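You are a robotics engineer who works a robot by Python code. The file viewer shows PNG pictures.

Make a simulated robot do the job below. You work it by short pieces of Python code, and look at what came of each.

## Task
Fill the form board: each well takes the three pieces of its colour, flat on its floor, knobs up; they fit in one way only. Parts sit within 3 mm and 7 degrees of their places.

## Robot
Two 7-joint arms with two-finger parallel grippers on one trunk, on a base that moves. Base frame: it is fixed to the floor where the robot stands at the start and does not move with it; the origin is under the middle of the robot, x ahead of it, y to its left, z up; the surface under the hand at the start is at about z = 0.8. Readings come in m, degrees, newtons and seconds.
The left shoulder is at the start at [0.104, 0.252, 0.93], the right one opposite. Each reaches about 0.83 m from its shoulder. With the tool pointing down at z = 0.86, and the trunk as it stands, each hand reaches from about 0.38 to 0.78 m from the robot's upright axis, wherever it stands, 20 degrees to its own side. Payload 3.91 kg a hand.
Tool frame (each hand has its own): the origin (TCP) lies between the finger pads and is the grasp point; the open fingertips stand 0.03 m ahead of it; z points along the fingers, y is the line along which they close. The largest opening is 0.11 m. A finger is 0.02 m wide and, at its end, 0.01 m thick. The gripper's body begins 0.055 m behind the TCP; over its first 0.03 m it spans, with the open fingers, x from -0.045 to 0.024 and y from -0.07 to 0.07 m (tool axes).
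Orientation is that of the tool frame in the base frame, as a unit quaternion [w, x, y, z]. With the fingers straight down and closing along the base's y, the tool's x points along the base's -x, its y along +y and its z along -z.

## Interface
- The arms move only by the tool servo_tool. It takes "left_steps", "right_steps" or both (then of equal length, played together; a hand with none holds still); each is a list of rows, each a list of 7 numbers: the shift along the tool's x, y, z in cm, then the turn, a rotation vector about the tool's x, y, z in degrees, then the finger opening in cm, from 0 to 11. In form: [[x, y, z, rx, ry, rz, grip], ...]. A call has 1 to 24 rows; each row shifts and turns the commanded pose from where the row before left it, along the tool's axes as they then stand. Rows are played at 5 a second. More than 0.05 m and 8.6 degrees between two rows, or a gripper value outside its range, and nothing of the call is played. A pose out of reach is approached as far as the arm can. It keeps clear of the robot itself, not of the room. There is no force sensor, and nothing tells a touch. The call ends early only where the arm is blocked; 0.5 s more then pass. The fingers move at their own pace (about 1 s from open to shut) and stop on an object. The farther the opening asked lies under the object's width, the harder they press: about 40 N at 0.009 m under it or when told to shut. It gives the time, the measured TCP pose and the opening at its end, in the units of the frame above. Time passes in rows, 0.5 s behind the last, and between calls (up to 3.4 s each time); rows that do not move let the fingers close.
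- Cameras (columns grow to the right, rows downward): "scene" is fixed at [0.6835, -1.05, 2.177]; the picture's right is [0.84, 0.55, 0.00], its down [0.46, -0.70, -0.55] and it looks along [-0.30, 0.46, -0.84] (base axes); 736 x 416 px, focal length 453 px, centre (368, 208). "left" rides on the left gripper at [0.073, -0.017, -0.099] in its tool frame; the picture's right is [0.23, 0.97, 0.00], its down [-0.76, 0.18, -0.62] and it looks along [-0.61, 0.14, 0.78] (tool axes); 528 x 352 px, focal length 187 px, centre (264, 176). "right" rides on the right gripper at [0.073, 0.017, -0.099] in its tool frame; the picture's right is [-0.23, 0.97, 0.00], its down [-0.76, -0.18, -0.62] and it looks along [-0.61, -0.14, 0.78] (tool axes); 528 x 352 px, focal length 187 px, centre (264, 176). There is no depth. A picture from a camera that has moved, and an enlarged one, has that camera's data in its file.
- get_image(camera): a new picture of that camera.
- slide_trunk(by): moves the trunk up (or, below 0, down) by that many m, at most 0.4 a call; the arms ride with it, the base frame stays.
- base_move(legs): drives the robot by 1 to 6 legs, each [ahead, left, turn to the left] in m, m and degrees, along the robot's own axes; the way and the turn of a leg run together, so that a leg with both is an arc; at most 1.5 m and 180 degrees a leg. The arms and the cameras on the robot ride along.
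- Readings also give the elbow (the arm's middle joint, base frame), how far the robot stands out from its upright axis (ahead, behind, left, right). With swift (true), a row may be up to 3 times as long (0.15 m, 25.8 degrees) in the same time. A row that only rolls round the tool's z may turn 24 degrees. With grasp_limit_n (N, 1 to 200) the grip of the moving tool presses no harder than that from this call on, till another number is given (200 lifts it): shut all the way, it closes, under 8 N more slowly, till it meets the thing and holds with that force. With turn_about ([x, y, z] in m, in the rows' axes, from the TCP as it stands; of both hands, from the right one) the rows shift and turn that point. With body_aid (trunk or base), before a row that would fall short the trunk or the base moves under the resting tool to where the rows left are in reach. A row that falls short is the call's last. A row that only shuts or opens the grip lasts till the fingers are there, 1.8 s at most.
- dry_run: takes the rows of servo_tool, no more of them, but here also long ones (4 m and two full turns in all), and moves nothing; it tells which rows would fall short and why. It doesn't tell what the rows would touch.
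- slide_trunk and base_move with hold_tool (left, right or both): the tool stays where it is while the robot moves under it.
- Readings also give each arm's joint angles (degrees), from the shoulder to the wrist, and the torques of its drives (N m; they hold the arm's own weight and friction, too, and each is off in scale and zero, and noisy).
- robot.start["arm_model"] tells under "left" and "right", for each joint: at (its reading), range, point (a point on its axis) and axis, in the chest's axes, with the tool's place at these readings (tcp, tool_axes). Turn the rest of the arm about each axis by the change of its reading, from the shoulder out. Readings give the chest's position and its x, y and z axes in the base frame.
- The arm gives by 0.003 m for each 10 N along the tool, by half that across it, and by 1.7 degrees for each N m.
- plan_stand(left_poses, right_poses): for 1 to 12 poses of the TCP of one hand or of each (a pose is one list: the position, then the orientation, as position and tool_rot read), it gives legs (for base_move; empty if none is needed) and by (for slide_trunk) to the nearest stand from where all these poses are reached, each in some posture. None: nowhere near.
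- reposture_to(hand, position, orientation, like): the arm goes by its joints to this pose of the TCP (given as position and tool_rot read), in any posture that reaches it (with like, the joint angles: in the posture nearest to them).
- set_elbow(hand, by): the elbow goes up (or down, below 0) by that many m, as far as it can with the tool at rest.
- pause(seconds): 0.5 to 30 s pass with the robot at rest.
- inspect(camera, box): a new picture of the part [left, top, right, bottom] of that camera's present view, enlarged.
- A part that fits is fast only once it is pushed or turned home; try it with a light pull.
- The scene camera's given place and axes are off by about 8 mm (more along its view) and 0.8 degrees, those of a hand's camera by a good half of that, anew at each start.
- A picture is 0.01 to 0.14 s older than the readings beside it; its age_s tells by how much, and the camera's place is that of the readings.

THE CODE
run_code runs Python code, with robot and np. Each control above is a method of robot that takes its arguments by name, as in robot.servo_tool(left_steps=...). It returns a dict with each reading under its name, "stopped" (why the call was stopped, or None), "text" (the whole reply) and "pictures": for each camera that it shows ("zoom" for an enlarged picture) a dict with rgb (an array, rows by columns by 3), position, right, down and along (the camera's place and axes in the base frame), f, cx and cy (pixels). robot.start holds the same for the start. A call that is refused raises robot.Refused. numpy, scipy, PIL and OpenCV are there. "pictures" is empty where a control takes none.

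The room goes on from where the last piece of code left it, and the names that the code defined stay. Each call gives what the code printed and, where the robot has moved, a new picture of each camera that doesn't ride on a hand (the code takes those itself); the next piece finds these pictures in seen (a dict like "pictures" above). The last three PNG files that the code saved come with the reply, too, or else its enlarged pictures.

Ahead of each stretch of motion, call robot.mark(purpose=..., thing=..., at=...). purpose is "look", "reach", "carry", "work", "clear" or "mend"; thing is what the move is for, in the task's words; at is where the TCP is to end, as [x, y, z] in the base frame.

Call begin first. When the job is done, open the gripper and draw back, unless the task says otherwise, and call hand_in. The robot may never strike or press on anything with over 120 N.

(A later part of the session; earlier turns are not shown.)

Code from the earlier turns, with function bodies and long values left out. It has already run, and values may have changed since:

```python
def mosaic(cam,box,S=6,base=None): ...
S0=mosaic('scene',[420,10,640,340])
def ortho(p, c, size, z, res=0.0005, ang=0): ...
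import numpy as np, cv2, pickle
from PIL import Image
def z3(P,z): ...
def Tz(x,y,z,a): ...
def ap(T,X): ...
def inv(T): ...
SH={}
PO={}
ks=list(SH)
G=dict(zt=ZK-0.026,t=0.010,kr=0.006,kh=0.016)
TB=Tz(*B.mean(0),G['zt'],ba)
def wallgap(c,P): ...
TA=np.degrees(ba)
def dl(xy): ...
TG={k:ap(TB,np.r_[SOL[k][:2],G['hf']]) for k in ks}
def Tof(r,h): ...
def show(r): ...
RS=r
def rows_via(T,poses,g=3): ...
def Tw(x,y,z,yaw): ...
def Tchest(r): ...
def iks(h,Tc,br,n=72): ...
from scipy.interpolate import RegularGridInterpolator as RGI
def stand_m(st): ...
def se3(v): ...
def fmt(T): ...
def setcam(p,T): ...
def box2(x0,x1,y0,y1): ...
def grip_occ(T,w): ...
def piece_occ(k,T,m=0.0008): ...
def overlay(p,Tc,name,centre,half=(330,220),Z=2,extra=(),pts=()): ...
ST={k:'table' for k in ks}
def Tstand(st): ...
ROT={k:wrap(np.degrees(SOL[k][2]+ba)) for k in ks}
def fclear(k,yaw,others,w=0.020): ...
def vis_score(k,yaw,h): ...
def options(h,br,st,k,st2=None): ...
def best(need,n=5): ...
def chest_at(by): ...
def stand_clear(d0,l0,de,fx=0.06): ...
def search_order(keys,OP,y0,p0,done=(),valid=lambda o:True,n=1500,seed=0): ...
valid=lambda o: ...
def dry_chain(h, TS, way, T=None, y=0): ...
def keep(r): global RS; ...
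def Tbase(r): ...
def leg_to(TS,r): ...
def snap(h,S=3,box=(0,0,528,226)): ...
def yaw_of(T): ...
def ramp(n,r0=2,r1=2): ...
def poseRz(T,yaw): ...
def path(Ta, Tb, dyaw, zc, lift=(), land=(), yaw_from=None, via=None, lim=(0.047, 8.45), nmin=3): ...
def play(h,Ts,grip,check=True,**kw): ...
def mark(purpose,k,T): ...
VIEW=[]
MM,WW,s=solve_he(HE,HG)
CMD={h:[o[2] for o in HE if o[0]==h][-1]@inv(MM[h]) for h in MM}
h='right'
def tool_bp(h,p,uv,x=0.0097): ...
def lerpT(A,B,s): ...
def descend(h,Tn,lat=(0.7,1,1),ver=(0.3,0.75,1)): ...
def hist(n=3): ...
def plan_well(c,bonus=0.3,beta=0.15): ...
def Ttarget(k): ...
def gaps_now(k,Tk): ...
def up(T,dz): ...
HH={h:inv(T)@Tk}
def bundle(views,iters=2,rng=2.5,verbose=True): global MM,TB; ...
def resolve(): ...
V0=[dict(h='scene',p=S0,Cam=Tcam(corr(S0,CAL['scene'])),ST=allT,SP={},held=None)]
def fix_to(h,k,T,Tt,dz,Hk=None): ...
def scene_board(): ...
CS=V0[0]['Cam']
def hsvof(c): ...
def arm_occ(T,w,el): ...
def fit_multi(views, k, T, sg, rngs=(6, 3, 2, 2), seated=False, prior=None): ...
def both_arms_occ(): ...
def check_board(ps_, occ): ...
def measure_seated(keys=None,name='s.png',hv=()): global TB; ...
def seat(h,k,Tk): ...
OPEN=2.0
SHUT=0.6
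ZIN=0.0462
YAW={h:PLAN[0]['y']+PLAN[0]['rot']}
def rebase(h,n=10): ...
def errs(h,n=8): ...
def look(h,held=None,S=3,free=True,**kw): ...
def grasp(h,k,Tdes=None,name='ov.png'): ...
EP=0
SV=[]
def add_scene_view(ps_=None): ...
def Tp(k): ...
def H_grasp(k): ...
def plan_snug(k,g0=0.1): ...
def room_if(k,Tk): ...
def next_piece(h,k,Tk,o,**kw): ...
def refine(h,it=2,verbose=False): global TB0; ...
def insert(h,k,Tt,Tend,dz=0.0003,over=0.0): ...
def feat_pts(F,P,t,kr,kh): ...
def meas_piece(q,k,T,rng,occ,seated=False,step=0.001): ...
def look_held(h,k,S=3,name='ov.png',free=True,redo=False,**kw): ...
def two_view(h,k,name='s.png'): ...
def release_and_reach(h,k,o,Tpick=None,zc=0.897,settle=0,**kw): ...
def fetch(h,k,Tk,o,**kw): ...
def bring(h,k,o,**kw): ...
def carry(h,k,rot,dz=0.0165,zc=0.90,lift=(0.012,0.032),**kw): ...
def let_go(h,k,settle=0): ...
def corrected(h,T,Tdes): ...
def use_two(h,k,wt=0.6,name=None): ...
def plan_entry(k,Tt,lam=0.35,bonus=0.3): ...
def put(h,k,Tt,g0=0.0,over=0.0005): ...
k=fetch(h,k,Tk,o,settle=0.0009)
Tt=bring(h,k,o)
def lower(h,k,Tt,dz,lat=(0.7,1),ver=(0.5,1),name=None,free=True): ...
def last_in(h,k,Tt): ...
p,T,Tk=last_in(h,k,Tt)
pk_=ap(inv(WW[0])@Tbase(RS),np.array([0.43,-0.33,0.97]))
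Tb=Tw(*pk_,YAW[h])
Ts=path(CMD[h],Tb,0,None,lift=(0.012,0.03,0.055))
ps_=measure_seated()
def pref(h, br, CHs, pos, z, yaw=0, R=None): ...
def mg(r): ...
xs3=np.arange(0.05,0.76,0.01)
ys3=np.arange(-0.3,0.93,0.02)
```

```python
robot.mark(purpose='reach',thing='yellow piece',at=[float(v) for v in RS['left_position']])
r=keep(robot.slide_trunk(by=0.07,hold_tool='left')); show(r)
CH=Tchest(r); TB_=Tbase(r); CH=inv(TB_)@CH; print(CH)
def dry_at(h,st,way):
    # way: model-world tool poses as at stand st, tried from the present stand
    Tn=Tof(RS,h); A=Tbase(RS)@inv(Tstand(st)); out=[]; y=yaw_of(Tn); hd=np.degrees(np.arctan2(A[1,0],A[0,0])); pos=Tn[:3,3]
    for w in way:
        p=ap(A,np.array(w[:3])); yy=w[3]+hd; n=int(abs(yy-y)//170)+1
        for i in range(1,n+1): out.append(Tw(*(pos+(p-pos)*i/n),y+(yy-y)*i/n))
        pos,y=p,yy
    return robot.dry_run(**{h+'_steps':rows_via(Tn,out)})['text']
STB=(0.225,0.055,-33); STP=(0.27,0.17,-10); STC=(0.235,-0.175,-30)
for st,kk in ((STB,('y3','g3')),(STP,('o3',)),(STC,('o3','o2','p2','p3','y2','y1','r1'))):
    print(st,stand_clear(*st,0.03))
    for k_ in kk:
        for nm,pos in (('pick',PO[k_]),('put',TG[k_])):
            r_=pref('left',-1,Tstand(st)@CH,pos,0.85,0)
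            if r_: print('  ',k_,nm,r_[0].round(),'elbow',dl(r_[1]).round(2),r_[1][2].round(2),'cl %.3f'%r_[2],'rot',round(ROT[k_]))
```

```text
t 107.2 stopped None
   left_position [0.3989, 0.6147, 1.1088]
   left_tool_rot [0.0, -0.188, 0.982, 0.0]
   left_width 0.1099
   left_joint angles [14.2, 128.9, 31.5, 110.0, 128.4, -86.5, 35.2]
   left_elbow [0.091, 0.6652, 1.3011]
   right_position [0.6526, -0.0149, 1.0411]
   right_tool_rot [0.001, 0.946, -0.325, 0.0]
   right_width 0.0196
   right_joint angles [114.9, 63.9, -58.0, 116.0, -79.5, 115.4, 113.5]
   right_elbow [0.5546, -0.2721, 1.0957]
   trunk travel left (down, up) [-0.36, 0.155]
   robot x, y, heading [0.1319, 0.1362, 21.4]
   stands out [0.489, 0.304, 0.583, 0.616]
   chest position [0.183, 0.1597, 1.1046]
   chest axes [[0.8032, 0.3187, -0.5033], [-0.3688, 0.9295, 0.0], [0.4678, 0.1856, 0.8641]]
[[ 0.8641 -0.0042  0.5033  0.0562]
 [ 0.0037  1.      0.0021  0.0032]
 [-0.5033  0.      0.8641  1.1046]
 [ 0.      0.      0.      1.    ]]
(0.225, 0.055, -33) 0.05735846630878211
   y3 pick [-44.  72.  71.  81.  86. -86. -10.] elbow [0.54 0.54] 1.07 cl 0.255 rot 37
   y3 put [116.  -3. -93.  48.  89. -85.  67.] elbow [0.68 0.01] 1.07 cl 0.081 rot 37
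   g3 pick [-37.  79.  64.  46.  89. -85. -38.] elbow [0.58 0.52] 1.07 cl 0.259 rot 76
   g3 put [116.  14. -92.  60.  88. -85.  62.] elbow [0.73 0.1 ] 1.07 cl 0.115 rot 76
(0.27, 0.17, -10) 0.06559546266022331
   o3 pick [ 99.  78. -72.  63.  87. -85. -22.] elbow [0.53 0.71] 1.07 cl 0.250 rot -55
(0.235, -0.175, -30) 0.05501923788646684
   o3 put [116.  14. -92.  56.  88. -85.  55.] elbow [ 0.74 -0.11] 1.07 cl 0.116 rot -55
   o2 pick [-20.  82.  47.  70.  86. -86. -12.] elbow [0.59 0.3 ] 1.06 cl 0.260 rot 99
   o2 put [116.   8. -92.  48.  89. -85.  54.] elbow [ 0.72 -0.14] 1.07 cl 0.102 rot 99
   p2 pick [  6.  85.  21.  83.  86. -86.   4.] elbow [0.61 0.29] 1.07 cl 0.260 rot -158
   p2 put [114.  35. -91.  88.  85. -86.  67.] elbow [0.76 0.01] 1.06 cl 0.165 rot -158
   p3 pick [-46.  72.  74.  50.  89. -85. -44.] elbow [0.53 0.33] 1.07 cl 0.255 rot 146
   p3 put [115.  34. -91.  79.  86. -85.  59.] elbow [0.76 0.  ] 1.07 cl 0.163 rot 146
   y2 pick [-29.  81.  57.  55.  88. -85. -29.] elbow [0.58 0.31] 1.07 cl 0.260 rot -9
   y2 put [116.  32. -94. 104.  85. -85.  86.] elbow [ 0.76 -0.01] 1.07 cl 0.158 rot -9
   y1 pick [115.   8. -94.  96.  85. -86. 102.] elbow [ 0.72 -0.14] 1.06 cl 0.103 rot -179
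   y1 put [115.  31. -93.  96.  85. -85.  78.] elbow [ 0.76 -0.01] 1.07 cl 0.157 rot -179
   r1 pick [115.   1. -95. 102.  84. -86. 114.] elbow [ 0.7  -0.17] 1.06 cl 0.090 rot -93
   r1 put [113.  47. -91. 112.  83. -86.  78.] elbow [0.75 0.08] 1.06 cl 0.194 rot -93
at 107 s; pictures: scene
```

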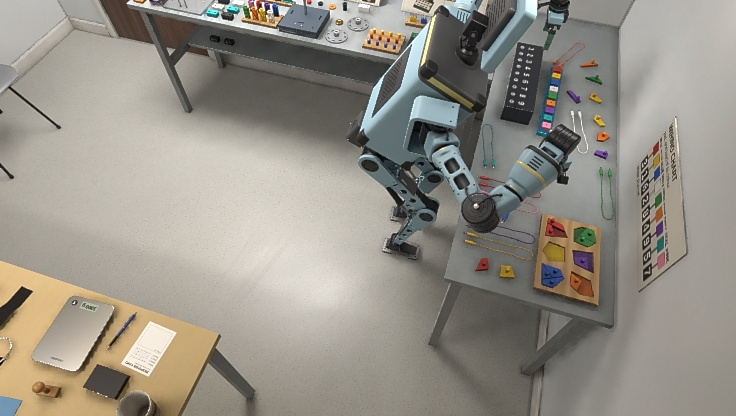

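```python
def chain(k,y,rot=None,zc=0.90):
    rot=ROT[k] if rot is None else rot
    return [(*PO[k][:2],zc,y),(*PO[k][:2],0.843,y),(*PO[k][:2],zc,y),(*TG[k][:2],zc,y+rot),(*TG[k][:2],0.855,y+rot),(*TG[k][:2],zc,y+rot)]
print('B y3',dry_at('left',STB,chain('y3',0))[:330])
print('B g3',dry_at('left',STB,chain('g3',-30))[:330])
print('B both',dry_at('left',STB,chain('y3',0)+chain('g3',-30))[:330])
print("B'",dry_at('left',STP,chain('o3',20)[:3])[:330])
for k_,y in (('o2',-20),('p2',20),('p3',-80),('y2',0)): print('C',k_,dry_at('left',STC,chain(k_,y))[:330])
```

```text
B y3 every row is in reach
B g3 every row is in reach
B both every row is in reach
B' every row is in reach
C o2 every row is in reach
C p2 every row is in reach
C p3 every row is in reach
C y2 every row is in reach
at 107 s; pictures: scene
```

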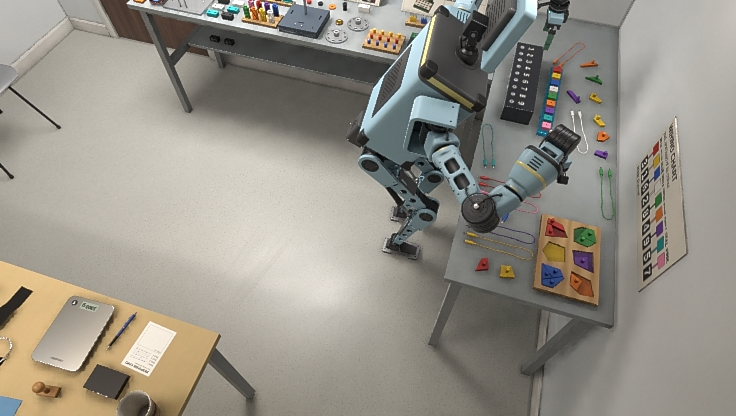

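```python
def drive(st,thing,hand='left',purpose='reach'):
    global EP
    TS=WW[0]@Tstand(st); TS=Tz(TS[0,3],TS[1,3],0,np.arctan2(TS[1,0],TS[0,0])); B0=Tbase(RS); leg=leg_to(TS,RS); print('leg',np.round(leg,3))
    robot.mark(purpose=purpose,thing=thing,at=[round(float(v),4) for v in (TS@inv(B0)@Tof(RS,hand))[:3,3]])
    r=keep(robot.base_move(legs=[leg])); B1=Tbase(r); print('stopped',r['stopped'],'t',r['time_s'],'at',dl(B1[:2,3]),r['robot x, y, heading'][2]-TA,'chest z',r['chest position'][2]); EP+=1
    for h_ in MM: CMD[h_]=inv(WW[0])@Tof(r,h_)
    return r
r=drive(STB,'yellow piece')
h='left'; p,T,info=look(h,rmax=0.8,rngs=(12,8,4,2)); CMD[h]=T.copy(); VIEW[-1]['cmd']=T.copy(); overlay(p,T@MM[h],'ov.png',np.array([0.7,0.3,0.8]),half=(790,338),Z=1); YAW[h]=yaw_of(T); print(YAW)
OPB={k_:options('left',-1,STB,k_) for k_ in ('y3','g3')}
for k_ in OPB:
    for a in OPB[k_]:
        if a['y']%15==0: print(k_,a['y'],round(a['j']),round(a['j2']),'wall %.3f vis %.2f finger %.4f'%(a['wc'],a['vs'],fclear(k_,a['y']+a['rot'],[j for j in ks if j[0]==k_[0] and ST[j]=='seated'])))
```

```text
leg [  0.066  -0.023 -37.682]
stopped None t 109.7 at [0.2169 0.0574] -32.09973164596394 chest z 1.1039
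  look n=1593 res=0.15 inl=0.92 | vs reading mm [ 0.02 -0.35  0.32] deg [-0.04  0.09 -0.04]
{'right': np.float64(-218.11737887558886), 'left': np.float64(-15.650600422443613)}
y3 -135 -146 -31 wall 0.006 vis 0.66 finger 0.0500
y3 -120 -131 -16 wall 0.013 vis 0.64 finger 0.0500
y3 -105 -116 -1 wall 0.028 vis 0.53 finger 0.0500
y3 -90 -101 14 wall 0.036 vis 0.37 finger 0.0500
y3 -75 -86 29 wall 0.039 vis 0.23 finger 0.0500
y3 -60 -71 44 wall 0.036 vis 0.25 finger 0.0500
y3 -45 -56 59 wall 0.037 vis 0.27 finger 0.0500
y3 -30 -41 74 wall 0.042 vis 0.24 finger 0.0500
y3 -15 -26 89 wall 0.052 vis 0.31 finger 0.0500
y3 0 -11 104 wall 0.058 vis 0.44 finger 0.0500
y3 15 4 119 wall 0.062 vis 0.24 finger 0.0500
y3 30 19 134 wall 0.059 vis 0.30 finger 0.0500
y3 45 34 149 wall 0.055 vis 0.43 finger 0.0500
g3 -105 -147 33 wall 0.023 vis 0.37 finger 0.0118
g3 -90 -132 48 wall 0.031 vis 0.41 finger 0.0126
g3 -75 -117 63 wall 0.034 vis 0.40 finger 0.0084
g3 -60 -102 78 wall 0.031 vis 0.60 finger 0.0077
g3 -45 -87 93 wall 0.031 vis 0.54 finger 0.0097
g3 -30 -72 108 wall 0.037 vis 0.47 finger 0.0095
g3 -15 -57 123 wall 0.047 vis 0.44 finger 0.0075
g3 0 -42 138 wall 0.053 vis 0.53 finger 0.0072
at 110 s; pictures: scene, ov.png
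```

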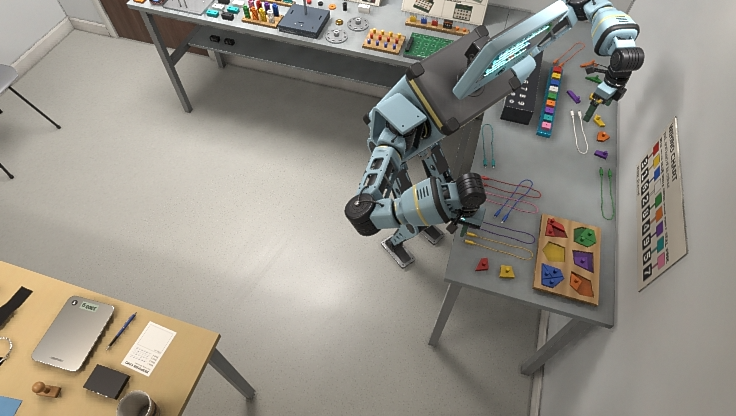

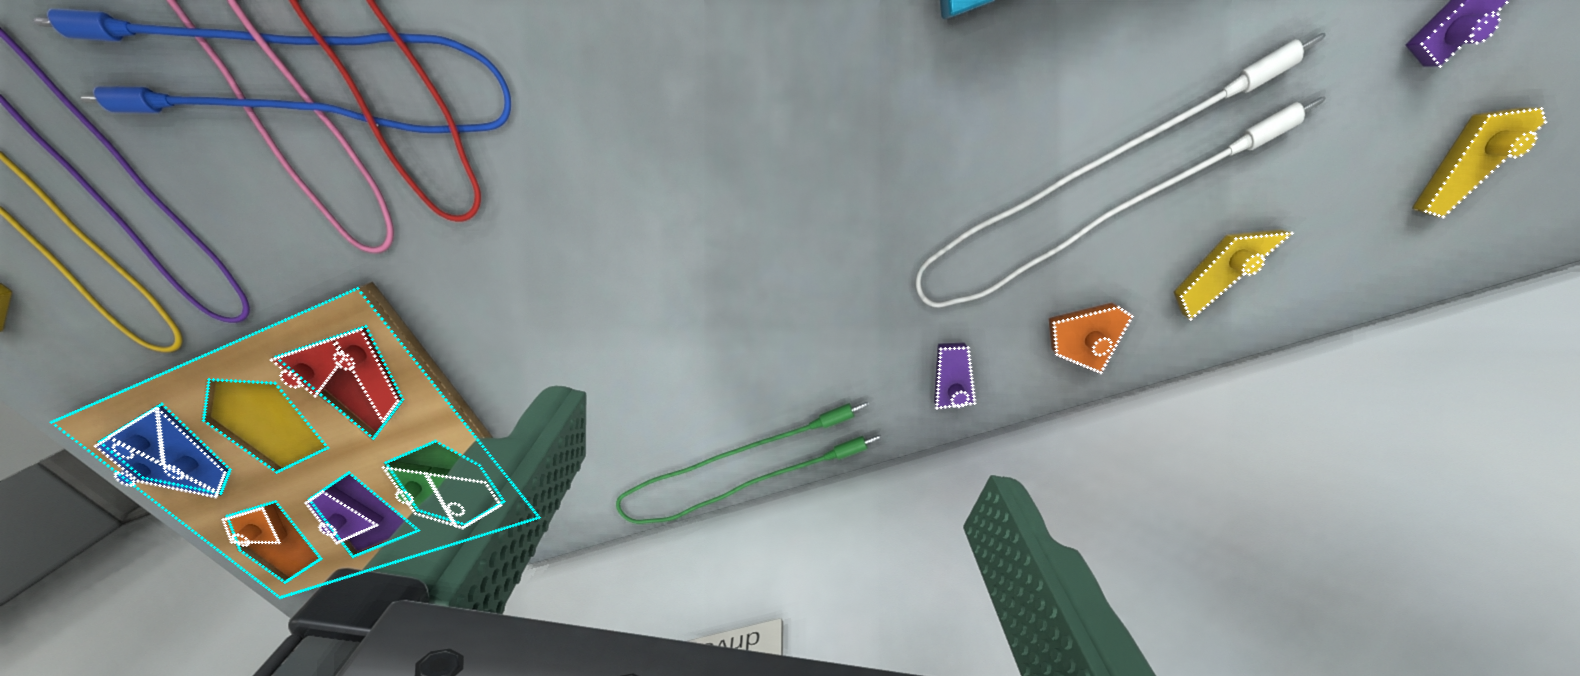

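```python
o=dict(k='y3',y=0,rot=ROT['y3']); k='y3'
Tp_=Tw(*PO[k][:2],G['zt']+ZIN,o['y'])
Ts=path(CMD[h],up(Tp_,0.028),o['y']-YAW[h],None,land=(0.02,0.006),lim=(0.042,8)); YAW[h]=o['y']
mark('reach',k,Tp_); play(h,Ts,OPEN)
p,T,info=look(h); errs(h,1); overlay(p,T@MM[h],'ov.png',Tp(k)[:3,3],Z=1.7); print(RS['left_joint torques'])
```

```text
left 16 rows t=114.2 w=0.0207 j=[ 73 110 -65  80 109 -72 -13] el=[0.376, 0.6653, 1.1497] chest z 1.087
  look n=1103 res=0.31 inl=0.88 | vs reading mm [-0.2  -0.69  1.3 ] deg [-0.   -0.02  0.08]
   t=114.2 free actual-cmd mm [-0.25  0.81 -0.83] deg [-0.12 -0.2   0.11]
[2.76, 14.65, 8.11, -1.86, -0.07, -0.04, 0.11]
at 114 s; pictures: scene, ov.png
```

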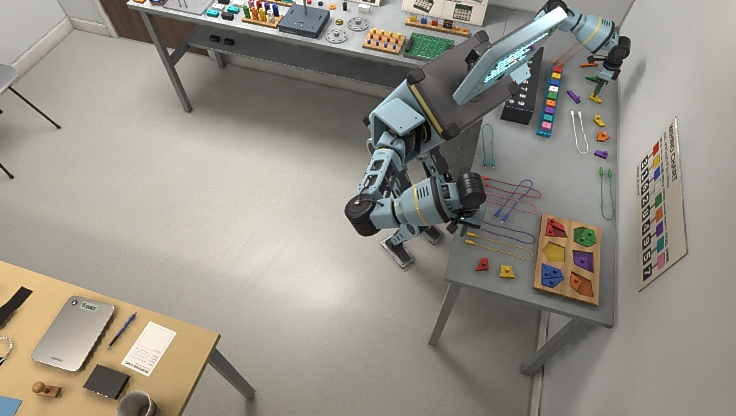

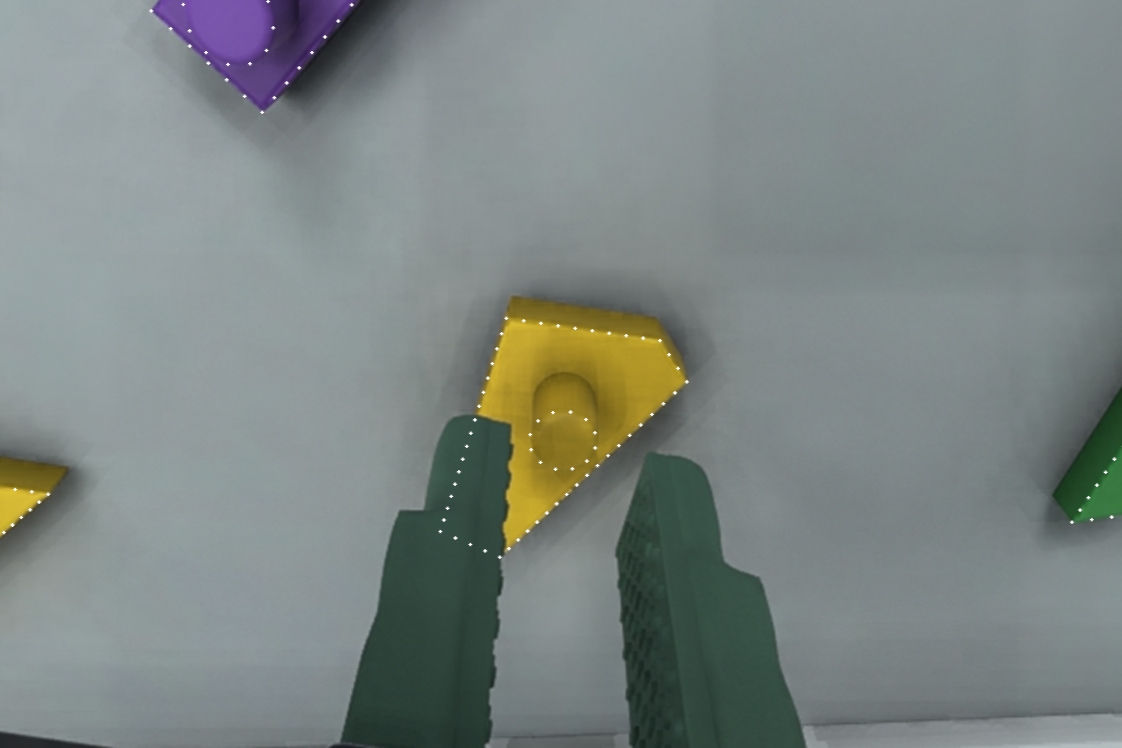

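```python
refine(h,2,True)
Tg=Tw(*PO[k][:2],G['zt']+ZIN,0); Te=Tw(*TG[k][:2],G['zt']+G['hs']+ZIN+0.0165,ROT[k])
Ts=[Tg]+path(Tg,Te,ROT[k],0.90,lift=(0.012,0.032),land=(0.012,0.004),yaw_from=1); print(len(Ts))
t=robot.dry_run(left_steps=rows_via(CMD[h],Ts[:1]+Ts[2:][-23:]))['text']; print(t)
if 'every row' in t:
    grasp(h,k,name='gr.png'); refine(h,1)
```

```text
BA 54439 med 0.119 {'zt': 798.25, 't': 10.7, 'kr': 5.88, 'kh': 15.52, 'hb': 18.68, 'hf': 11.1, 'ch': 0.72, 'cz': 0.95, 'hs': 11.95} max dS 0.30 dB 0.06
BA 54491 med 0.119 {'zt': 798.26, 't': 10.7, 'kr': 5.88, 'kh': 15.52, 'hb': 18.69, 'hf': 11.11, 'ch': 0.71, 'cz': 0.95, 'hs': 11.95} max dS 0.11 dB 0.03
fingers [ 9.7613 55.5675 31.4289]
left [ 0.0815 -0.0196 -0.1013] mm [-0.96 -5.23 -7.38] deg [0.01 0.18 0.23]
right [ 0.0681  0.0186 -0.0916] mm [ 3.06 -0.85  8.53] deg [0.36 0.17 0.33]
W mm [-1.79 -1.2  -0.27] deg [-0.01 -0.01  0.12]
play {'r': 0.83, 'y': 0.73, 'g': 0.77, 'b': 0.69, 'o': 0.78, 'p': 0.8}
  G {'zt': 798.26, 't': 10.7, 'kr': 5.88, 'kh': 15.52, 'hb': 18.69, 'hf': 11.11, 'ch': 0.71, 'cz': 0.95, 'hs': 11.95}
25
every row is in reach
  piece vs model mm [ 0.03  0.04 -0.06] deg [-0.   -0.    0.06] res 0.24 154
  left 4 rows t=116.0 w=0.0108 j=[ 72 107 -69  80 109 -67 -13] el=[0.384, 0.6674, 1.145] chest z 1.094
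  look n=561 res=0.18 inl=0.88 | vs reading mm [-0.86 -0.67  0.65] deg [-0.13  0.05  0.05]
  at grasp mm [-0.78 -0.3  -0.33] deg [-0.01 -0.13 -0.14] [3.64, 14.62, 7.5] [2.76, 14.65, 8.11]
  gripped: moved mm [ 0.16 -0.59 -0.04] deg [-0.01 -0.15 -0.  ] res 0.31 80 in hand [ 0.7227 -0.296  46.5667]
play {'r': 0.83, 'y': 0.72, 'g': 0.78, 'b': 0.69, 'o': 0.78, 'p': 0.8}
  G {'zt': 798.27, 't': 10.7, 'kr': 5.88, 'kh': 15.52, 'hb': 18.69, 'hf': 11.1, 'ch': 0.71, 'cz': 0.95, 'hs': 11.96}
  in hand [ 0.7295 -0.3165 46.5795]
at 116 s; pictures: scene, gr.png
```

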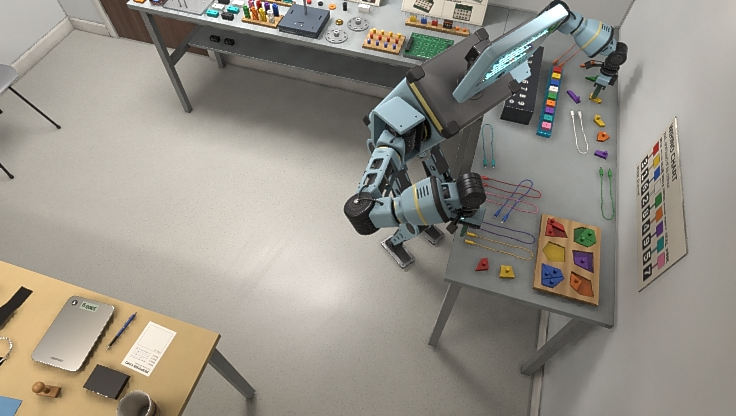

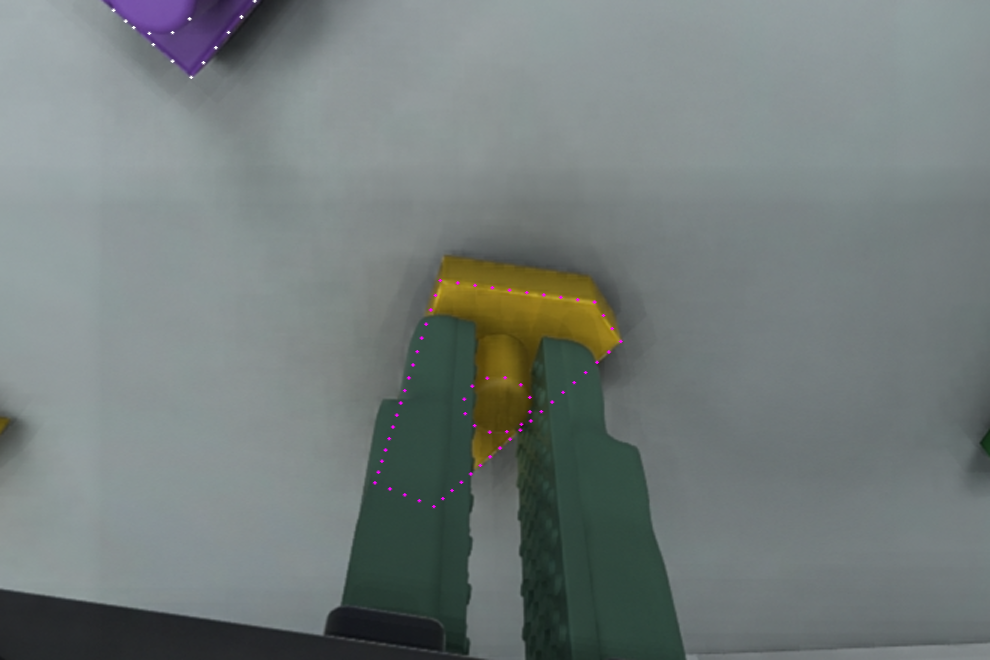

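```python
Tt=bring(h,k,o,zc=0.905); use_two(h,k,name='s2.png')
```

```text
plan y3 wall {'y1': 0.68, 'y2': 0.67, 'y3': 0.64} between {'y2y1': 1.01, 'y3y1': 0.96, 'y2y3': 1.0}
  left 24 rows t=121.0 w=0.0109 j=[111  -4 -74  46  72 -96 102] el=[0.6337, 0.2005, 1.0409] chest z 1.099
  look n=363 res=0.18 inl=0.89 | vs reading mm [ 0.28 -1.29 -0.11] deg [ 0.01 -0.02  0.06]
  in hand change mm [-0.27 -0.21 -0.01] deg [-0.02 -0.    0.25] n 49 res 0.65 inl 0.55 gaps {'wall': 0.51, 'z': [15.53, 15.78]} tq [20.11, -0.31, 6.15, 2.54]
  off target mm [-0.13 -0.34 15.68] yaw 0.47 tilt [0.21 0.14]
   t=121.0 free actual-cmd mm [ 0.16 -0.09 -0.81] deg [0.09 0.25 0.22]
  two views [46, 65] [0.74, 0.48] mm [ 0.5  -0.01 -1.74] deg [-0.01  0.   -0.26] {'wall': 0.38, 'z': [13.78, 14.03]}
at 121 s; pictures: scene, ov.png, s2.png
```

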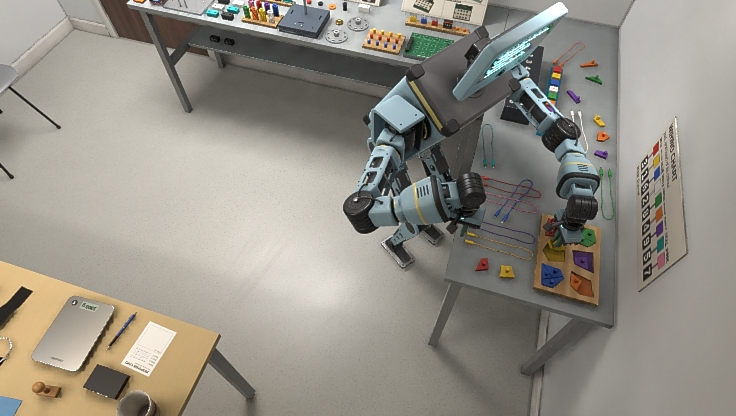

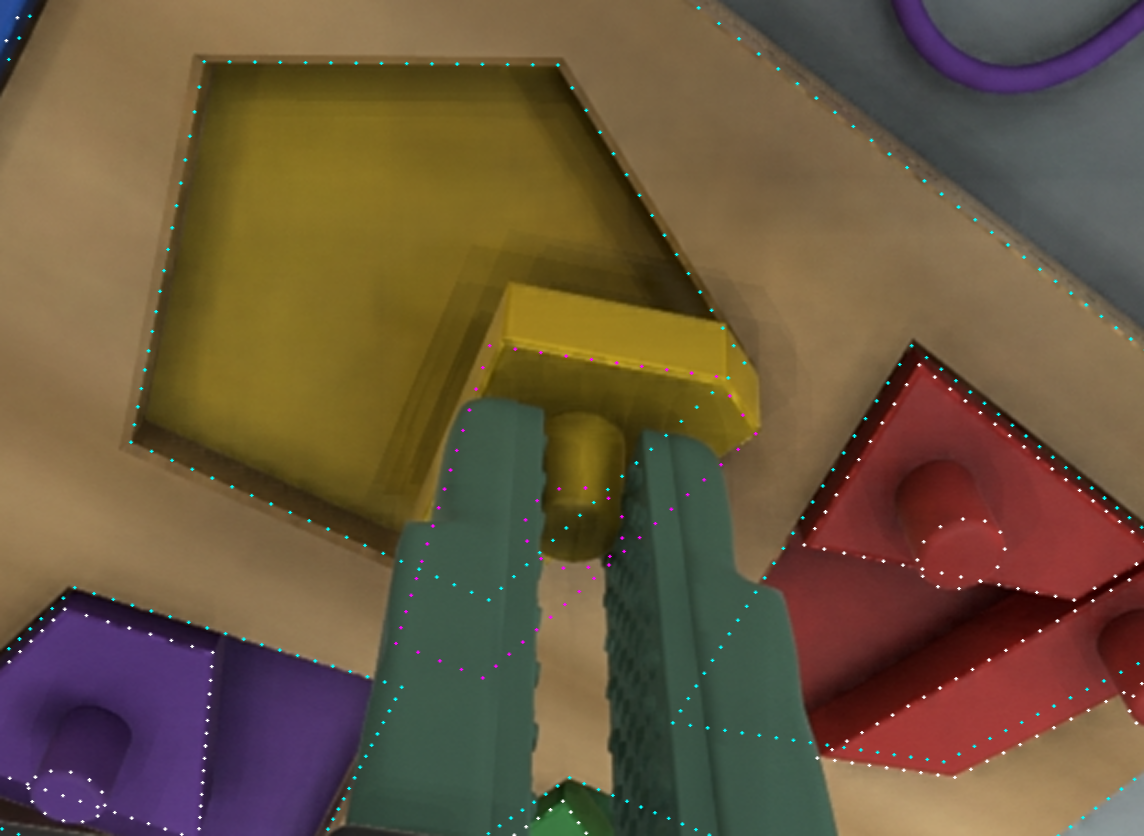

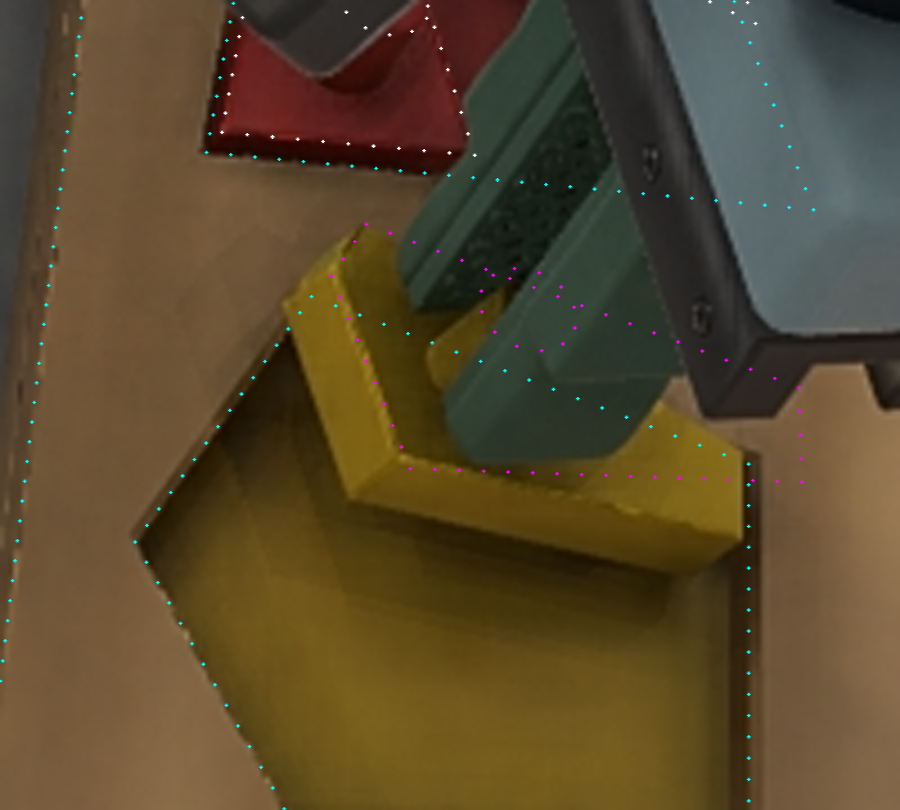

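```python
v=VIEW[-1]; T=v['T']; ps_=scene_board(); occS=both_arms_occ(); H0=H_grasp(k)
res=[]
for ang in range(6,34,3):
  for piv in (0.021,0.026,0.03):
    Rm=se3(np.r_[0,0,0,0,0,piv])@se3(np.r_[0,np.radians(ang),0,0,0,0])@se3(np.r_[0,0,0,0,0,-piv])
    Tk_,fi=fit_multi([(v['p'],T@MM[h],grip_occ(T,v['w']),1,1),(ps_,CS,occS,0.8,1.5)],k,T@Rm@H0,[0.1,0.1,0.1,0.004,0.004,0.004],rngs=(8,5,3,2))
    res.append((sum(n/(0.2+r_) for n,r_ in zip(fi['n'],fi['res'])),ang,Tk_,fi))
res.sort(key=lambda t:-t[0])
for s_,ang,Tk_,fi in res[:4]: print(round(s_),ang,fi['n'],fi['res'],'in tool',fmt(inv(T)@Tk_@inv(H0)),(inv(T)@Tk_)[:3,3],gaps_now(k,Tk_))
Tk=res[0][2]
overlay(v['p'],T@MM[h],'ov.png',Tk[:3,3],half=(200,150),Z=2.6,extra=[(k,Tk,(255,0,255))]); overlay(ps_,CS,'s2.png',Tk[:3,3],half=(100,90),Z=4.5,extra=[(k,Tk,(255,0,255))])
print((ap(inv(TB)@Tk,z3(SH[k],0))-[0,0,G['hs']])*1000); print(RS['left_width'],RS['left_joint torques'])
```

```text
518 9 [100, 137] [0.4, 0.19] in tool mm [-8.15  2.03  5.03] deg [ 2.8  15.18  2.89] [ 0.0048 -0.0002  0.0497] {'wall': -1.97, 'z': [2.53, 16.77]}
512 27 [109, 134] [0.39, 0.21] in tool mm [-6.92  0.51  4.25] deg [ 0.87 13.73  3.41] [ 0.0049 -0.0001  0.0493] {'wall': -2.04, 'z': [3.7, 16.43]}
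482 21 [102, 137] [0.49, 0.21] in tool mm [-7.23  1.73  4.56] deg [ 2.48 13.98  3.74] [ 0.0048 -0.0002  0.0495] {'wall': -2.01, 'z': [3.5, 16.64]}
471 9 [105, 137] [0.49, 0.23] in tool mm [-6.52  0.18  4.22] deg [ 0.39 13.12  3.59] [ 0.0048 -0.0001  0.0494] {'wall': -2.01, 'z': [3.96, 16.28]}
[[-74.1945  38.9272  13.7947]
 [-77.9969  30.1902  15.8961]
 [-67.3094   4.4161  16.7654]
 [-20.9969  14.096    4.1937]
 [-21.7364  27.8269   2.5252]]
0.0109 [20.11, -0.31, 6.15, 2.54, -0.05, 0.01, 0.11]
at 121 s; pictures: ov.png, s2.png
```

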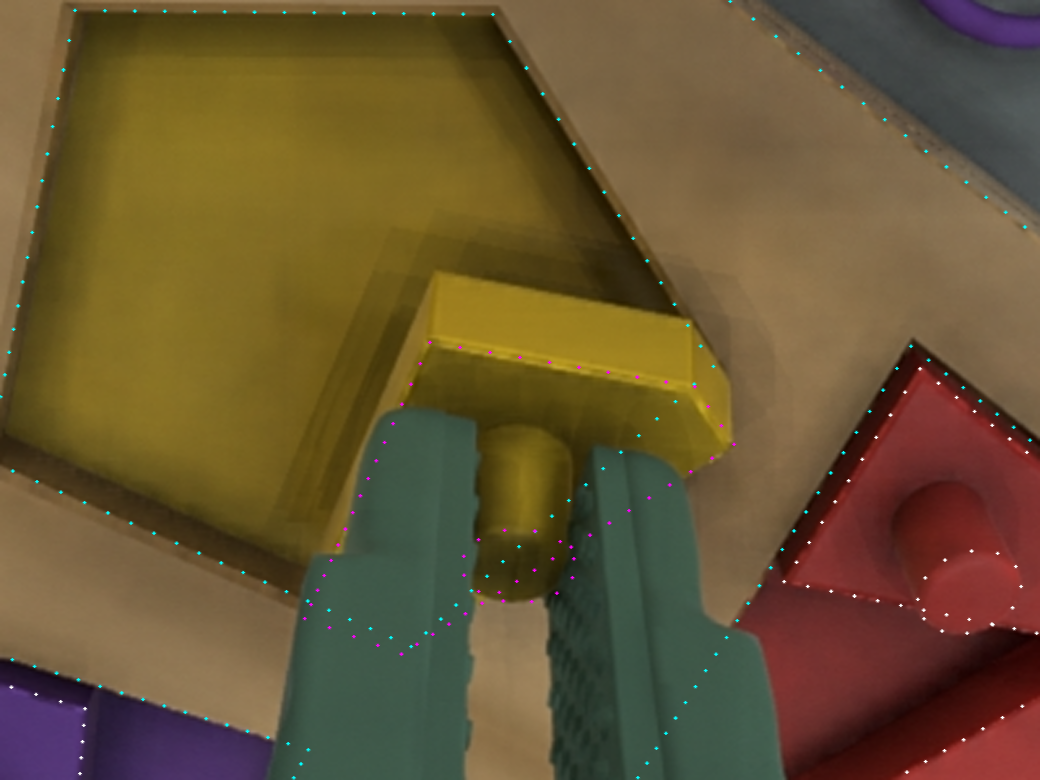

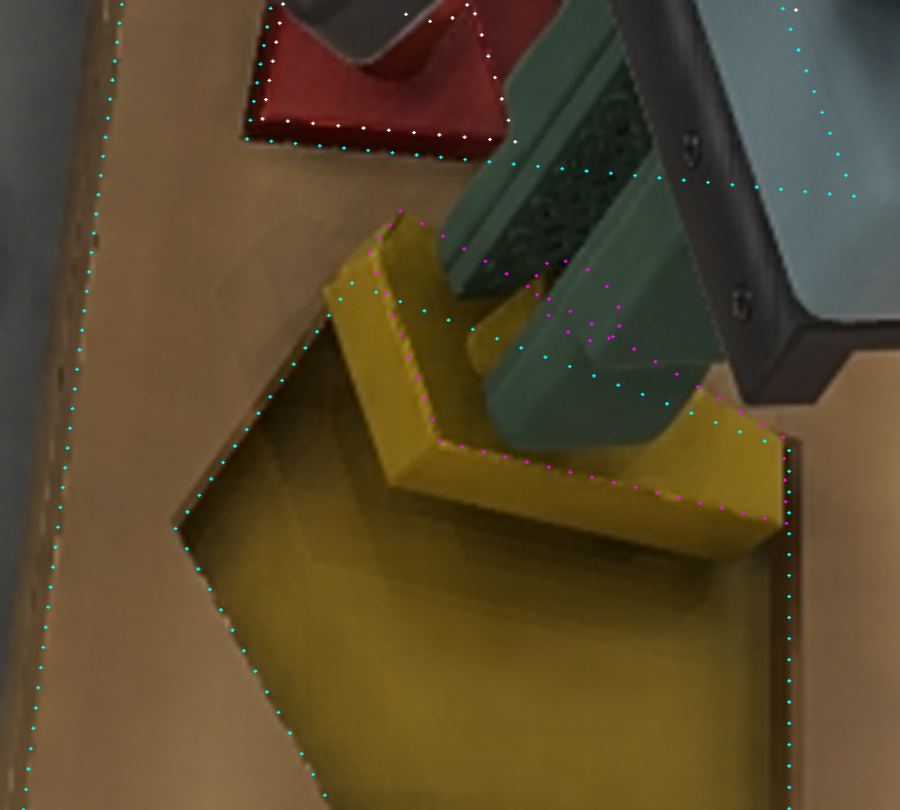

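```python
S2=mosaic('scene',[420,10,640,340]); occS=both_arms_occ()
for j in ks:
    if ST[j]=='held': continue
    Tj,fi=fit_multi([(S2,CS,occS,1,1)],j,Tp(j),[1e-4,1e-4,0.1,0.005,0.005,1e-5],rngs=(8,4,2,2),seated=ST[j]=='seated'); print(j,ST[j],fi['n'],fi['res'],fmt(inv(Tp(j))@Tj))
a=ortho(setcam(S0,CS),(0.63,0.36),(1.5,0.6),0.805,0.001,TA); b=ortho(setcam(S2,CS),(0.63,0.36),(1.5,0.6),0.805,0.001,TA)
Image.fromarray(np.vstack([a,b])).save('cmp.png')
```

```text
r1 table [238] [0.11] mm [-0.01 -0.08  0.  ] deg [ 0.   -0.   -0.05]
r2 seated [0] [9] mm [-0. -0.  0.] deg [ 0.  0. -0.]
r3 seated [0] [9] mm [0. 0. 0.] deg [0. 0. 0.]
y1 table [288] [0.17] mm [ 0.09 -0.03 -0.  ] deg [ 0.   -0.    0.03]
y2 table [211] [0.1] mm [ 0.04 -0.12  0.  ] deg [ 0.   -0.   -0.03]
g1 seated [138] [0.33] mm [0.23 0.27 0.  ] deg [-0.    0.   -0.17]
g2 seated [83] [0.19] mm [ 2.36  0.63 -0.  ] deg [-0.  -0.  -0.6]
g3 table [271] [0.17] mm [-0.01  0.05  0.  ] deg [ 0.    0.   -0.06]
b1 seated [209] [0.17] mm [-0.01 -0.04 -0.  ] deg [ 0.    0.   -0.07]
b2 seated [126] [0.61] mm [ 2.58  3.56 -0.  ] deg [-0.   -0.    1.96]
b3 seated [113] [0.72] mm [-2.88 -2.01 -0.  ] deg [ 0.    0.   -4.12]
o1 seated [180] [0.35] mm [0.01 0.25 0.  ] deg [ 0.  -0.   0.7]
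o2 table [285] [0.11] mm [ 0.03 -0.01  0.  ] deg [ 0.   -0.   -0.01]
o3 table [292] [0.11] mm [0.05 0.07 0.  ] deg [ 0.   -0.    0.08]
p1 seated [124] [0.19] mm [-3.1  -2.83 -0.  ] deg [ 0.    0.   -0.66]
p2 table [174] [0.08] mm [ 0.   -0.06 -0.  ] deg [ 0.   -0.   -0.07]
p3 table [297] [0.09] mm [ 0.06  0.03 -0.  ] deg [ 0.   -0.    0.02]
at 121 s; pictures: cmp.png
```

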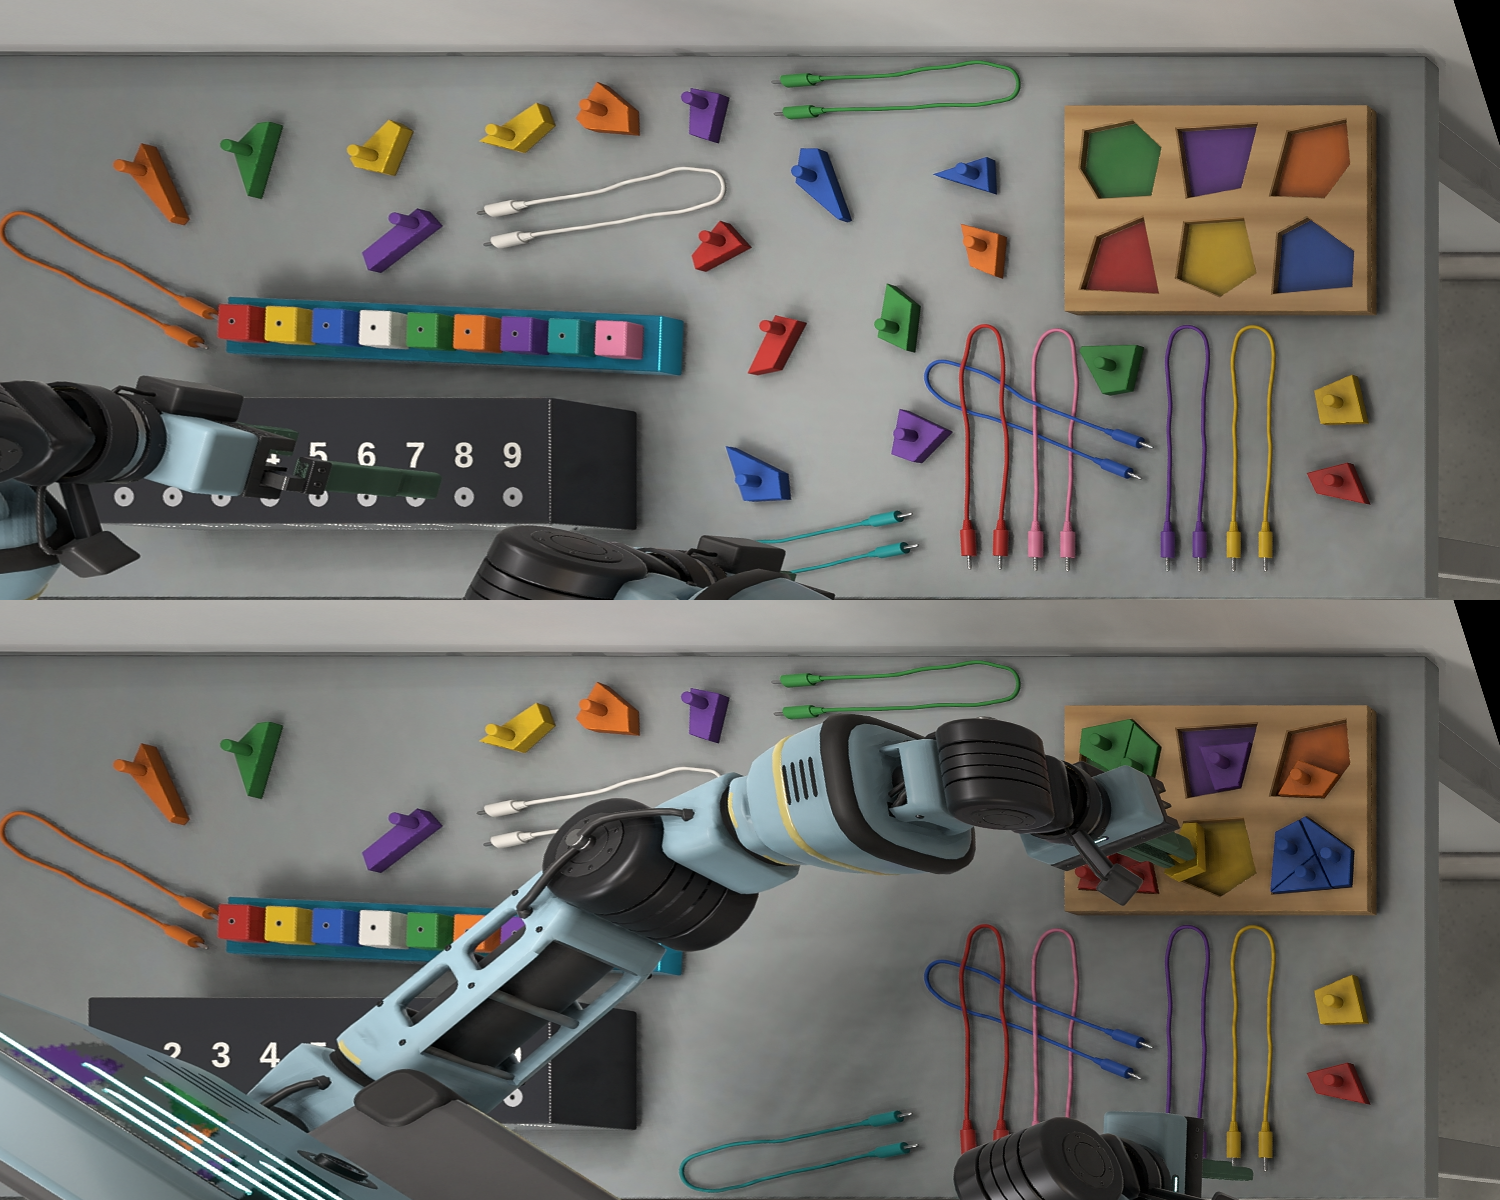

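```python
Tk=res[1][2]; VIEW[-1]['held']=None; VIEW[-1]['skipba']=True; bad=VIEW.pop()
Hn=inv(T)@Tk; HH[h]=Hn
Tgoal=up(Tt,0.0165); Ts=[lerpT(Tk,Tgoal,s_)@inv(Hn) for s_ in (0.15,0.45,0.75,0.93,1)]
Ts=[A@inv(T)@CMD[h] for A in Ts]
for s_ in (0.15,0.3,0.45): print((ap(inv(TB)@lerpT(Tk,Tgoal,s_),z3(SH[k],0))[3:]-[0,0,G['hs']])*1000, wallgap('y',ap(inv(TB)@lerpT(Tk,Tgoal,s_),z3(SH[k],0))[3:,:2]).min())
SHUT=0.0
mark('mend',k,Ts[-1]); play(h,Ts,SHUT)
def refit_held(h,k,sg=(0.03,0.03,0.05,0.002,0.002,0.002),rngs=(6,4,2,2),seated=False):
    v=VIEW[-1]; T=v['T']; ps_=scene_board(); o_=both_arms_occ()
    for j in ks:
        if ST[j]=='seated': o_+=piece_occ(j,Tp(j),0.0003)
    Tk,fi=fit_multi([(v['p'],T@MM[h],grip_occ(T,v['w']),1,1),(ps_,CS,o_,0.8,1.5)],k,T@HH[h],sg,rngs=rngs,seated=seated)
    print('  refit',fi['n'],fi['res'],'sd',fi['sd'],'change',fmt(inv(HH[h])@inv(T)@Tk),gaps_now(k,Tk)); HH[h]=inv(T)@Tk; v['held']=(k,HH[h].copy())
    overlay(v['p'],T@MM[h],'ov.png',Tk[:3,3],half=(200,150),Z=2.6,extra=[(k,Tk,(255,0,255))]); overlay(ps_,CS,'s2.png',Tk[:3,3],half=(100,90),Z=4.5,extra=[(k,Tk,(255,0,255))]); return Tk
p,T,info=look(h,held=(k,HH[h])); Tk=refit_held(h,k); fix_to(h,k,T,Tt,0); errs(h,1)
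```

```text
[[-20.158   14.5667   6.5559]
 [-20.7813  28.3707   5.5924]] 0.004425793391570867
[[-19.292   15.173    8.283 ]
 [-20.0004  28.9842   7.4969]] 0.0037074053410825793
[[-18.4696  15.764   10.024 ]
 [-19.269   29.5791   9.4124]] 0.003014523156399527
  left 5 rows t=122.3 w=0.0108 j=[113  -8 -82  49  66 -97 111] el=[0.6236, 0.1842, 1.0515] chest z 1.100
  look n=552 res=0.25 inl=0.85 | vs reading mm [ 1.75 -0.49  0.  ] deg [-0.05  0.12 -0.06]
  refit [107, 44] [0.19, 0.15] sd [0.0105 0.0129 0.0075 0.0003 0.0001 0.0004] change mm [-0.14 -0.07  0.45] deg [ 0.17 -0.49  0.72] {'wall': -0.23, 'z': [16.29, 16.9]}
  off target mm [-0.97 -1.21 16.48] yaw 0.51 tilt [-0.12 -0.6 ]
   t=122.3 free actual-cmd mm [-0.84 -0.86 -1.25] deg [-0.13 -0.05  0.05]
at 122 s; pictures: scene, ov.png, s2.png
```

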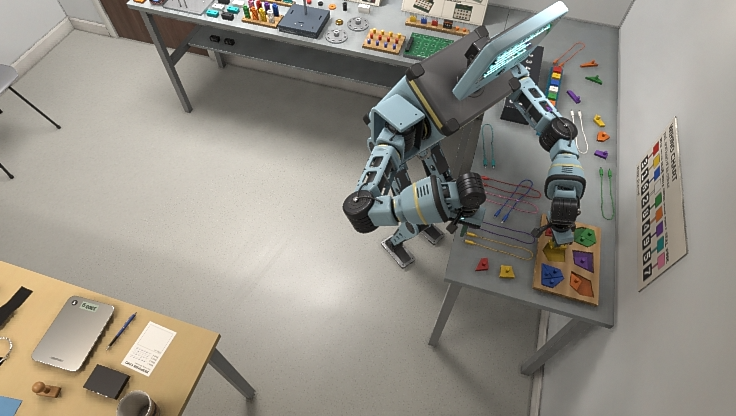

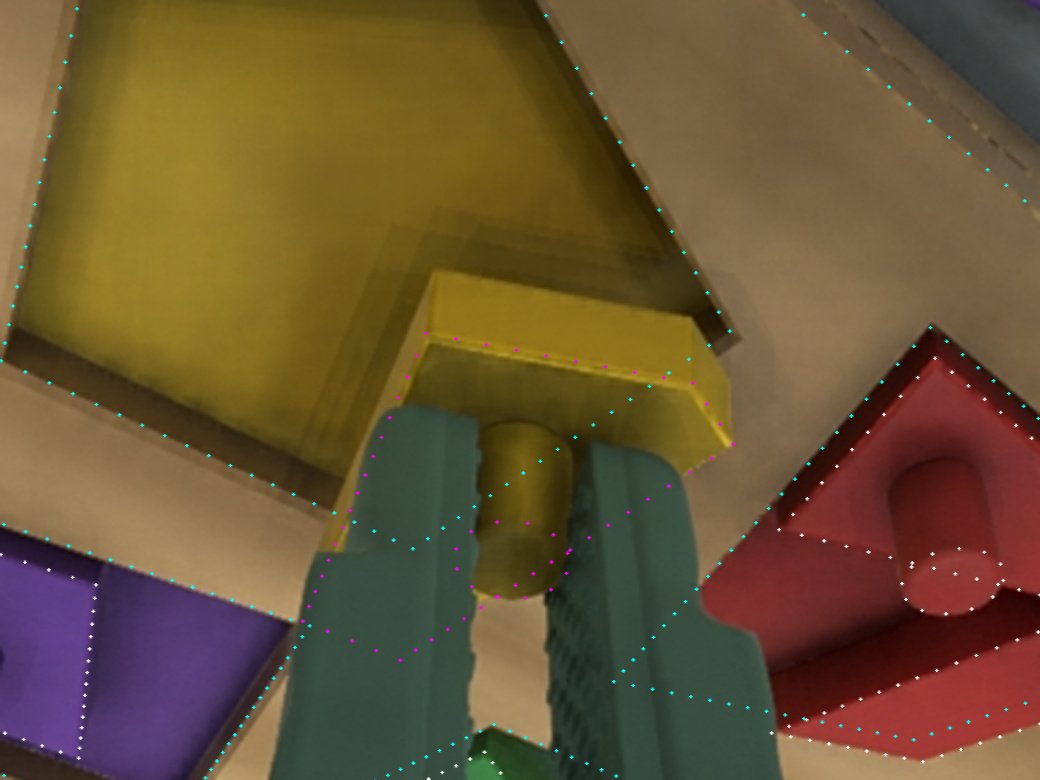

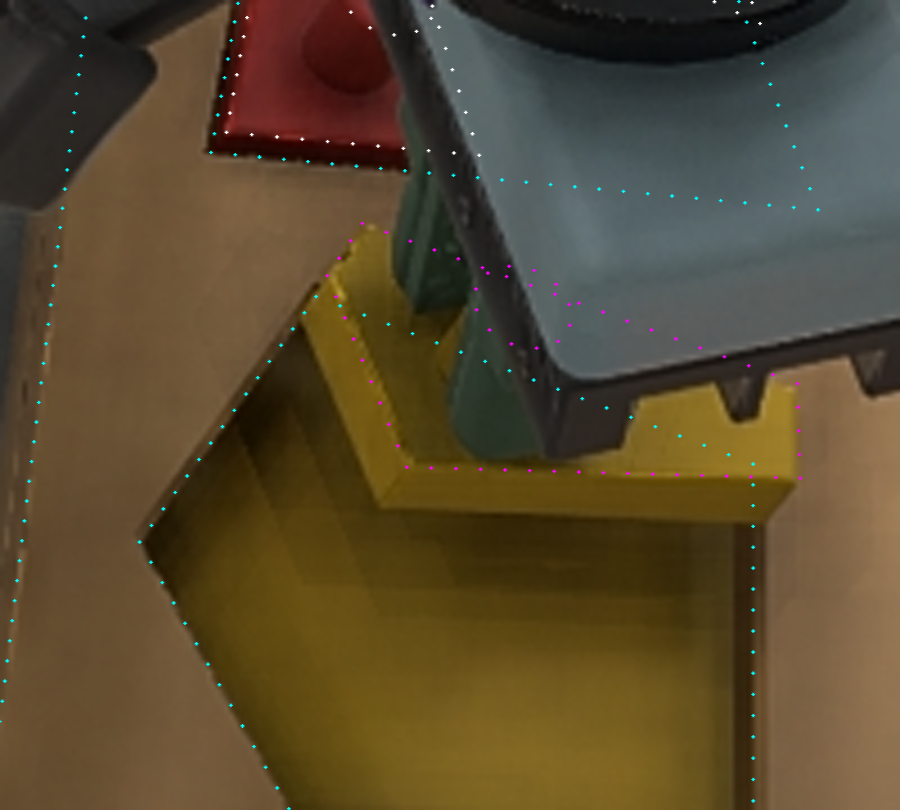

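```python
src=open('lib6b.py').read().replace("elif k in ontab:","elif k in ontab and not v.get('nolink'):"); open('lib6b.py','w').write(src); exec(src)
VIEW[-1]['nolink']=True
v=VIEW[-1]; ps_=scene_board(); o_=grip_occ(T,0.011)[:4]+[(box2(-0.025,0.025,-0.048,0.048),T,-0.115,-0.045)]
Tk,fi=fit_multi([(v['p'],T@MM[h],grip_occ(T,v['w']),1,1),(ps_,CS,o_,0.8,1.5)],k,T@HH[h],(0.03,0.03,0.05,0.002,0.002,0.002),rngs=(4,3,2,2)); print(fi,gaps_now(k,Tk)); HH[h]=inv(T)@Tk; v['held']=(k,HH[h].copy())
Tsn=plan_snug(k,0.0); Te=plan_entry(k,Tt,lam=0.22); print('  entry gaps',gaps_now(k,Te))
d=Tsn[:2,3]-Te[:2,3]; To=Tsn.copy(); To[:2,3]+=0.0005*d/np.linalg.norm(d)
mark('carry',k,Tt@inv(HH[h]))
p,T,Tk=insert(h,k,Te,To,dz=0.0003); VIEW[-1]['nolink']=True
```

```text
{'n': [109, 143], 'res': [0.26, 0.25], 'sd': array([0.0079, 0.0061, 0.0052, 0.0002, 0.0001, 0.0003])} {'wall': -0.47, 'z': [15.76, 16.8]}
  snug y3 from nominal [0.27 0.77] 0.25 deg room left 0.80
  entry gaps {'wall': 0.87, 'z': [-0.0, -0.0]}
  off target mm [-1.3  -0.8  16.46] yaw 0.90 tilt [-0.39  1.07]
  off target mm [-1.26 -2.61 16.46] yaw 0.37 tilt [-0.38  1.07]
  left 6 rows t=123.6 w=0.0108 j=[112  -8 -83  47  64 -96 110] el=[0.6192, 0.1811, 1.0456] chest z 1.100
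  look n=509 res=0.21 inl=0.84 | vs reading mm [ 2.06 -0.05 -0.26] deg [0.11 0.09 0.08]
  in hand change mm [ 0.03 -0.06  0.  ] deg [0.01 0.   0.09] n 55 res 0.24 inl 0.89 gaps {'wall': 0.32, 'z': [0.77, 1.13]} tq [17.99, 0.01, 5.66, 0.76]
  off target mm [ 0.45 -1.52  0.99] yaw -0.04 tilt [0.27 0.22]
   t=123.6 touch actual-cmd mm [ 0.12 -2.08 -0.12] deg [-0.05  0.28 -0.08]
  room ({'y1': 0.56, 'y2': 0.79}, {'y2y1': 0.75, 'y3y1': 0.55, 'y2y3': 0.95})
at 124 s; pictures: scene, ov.png
```

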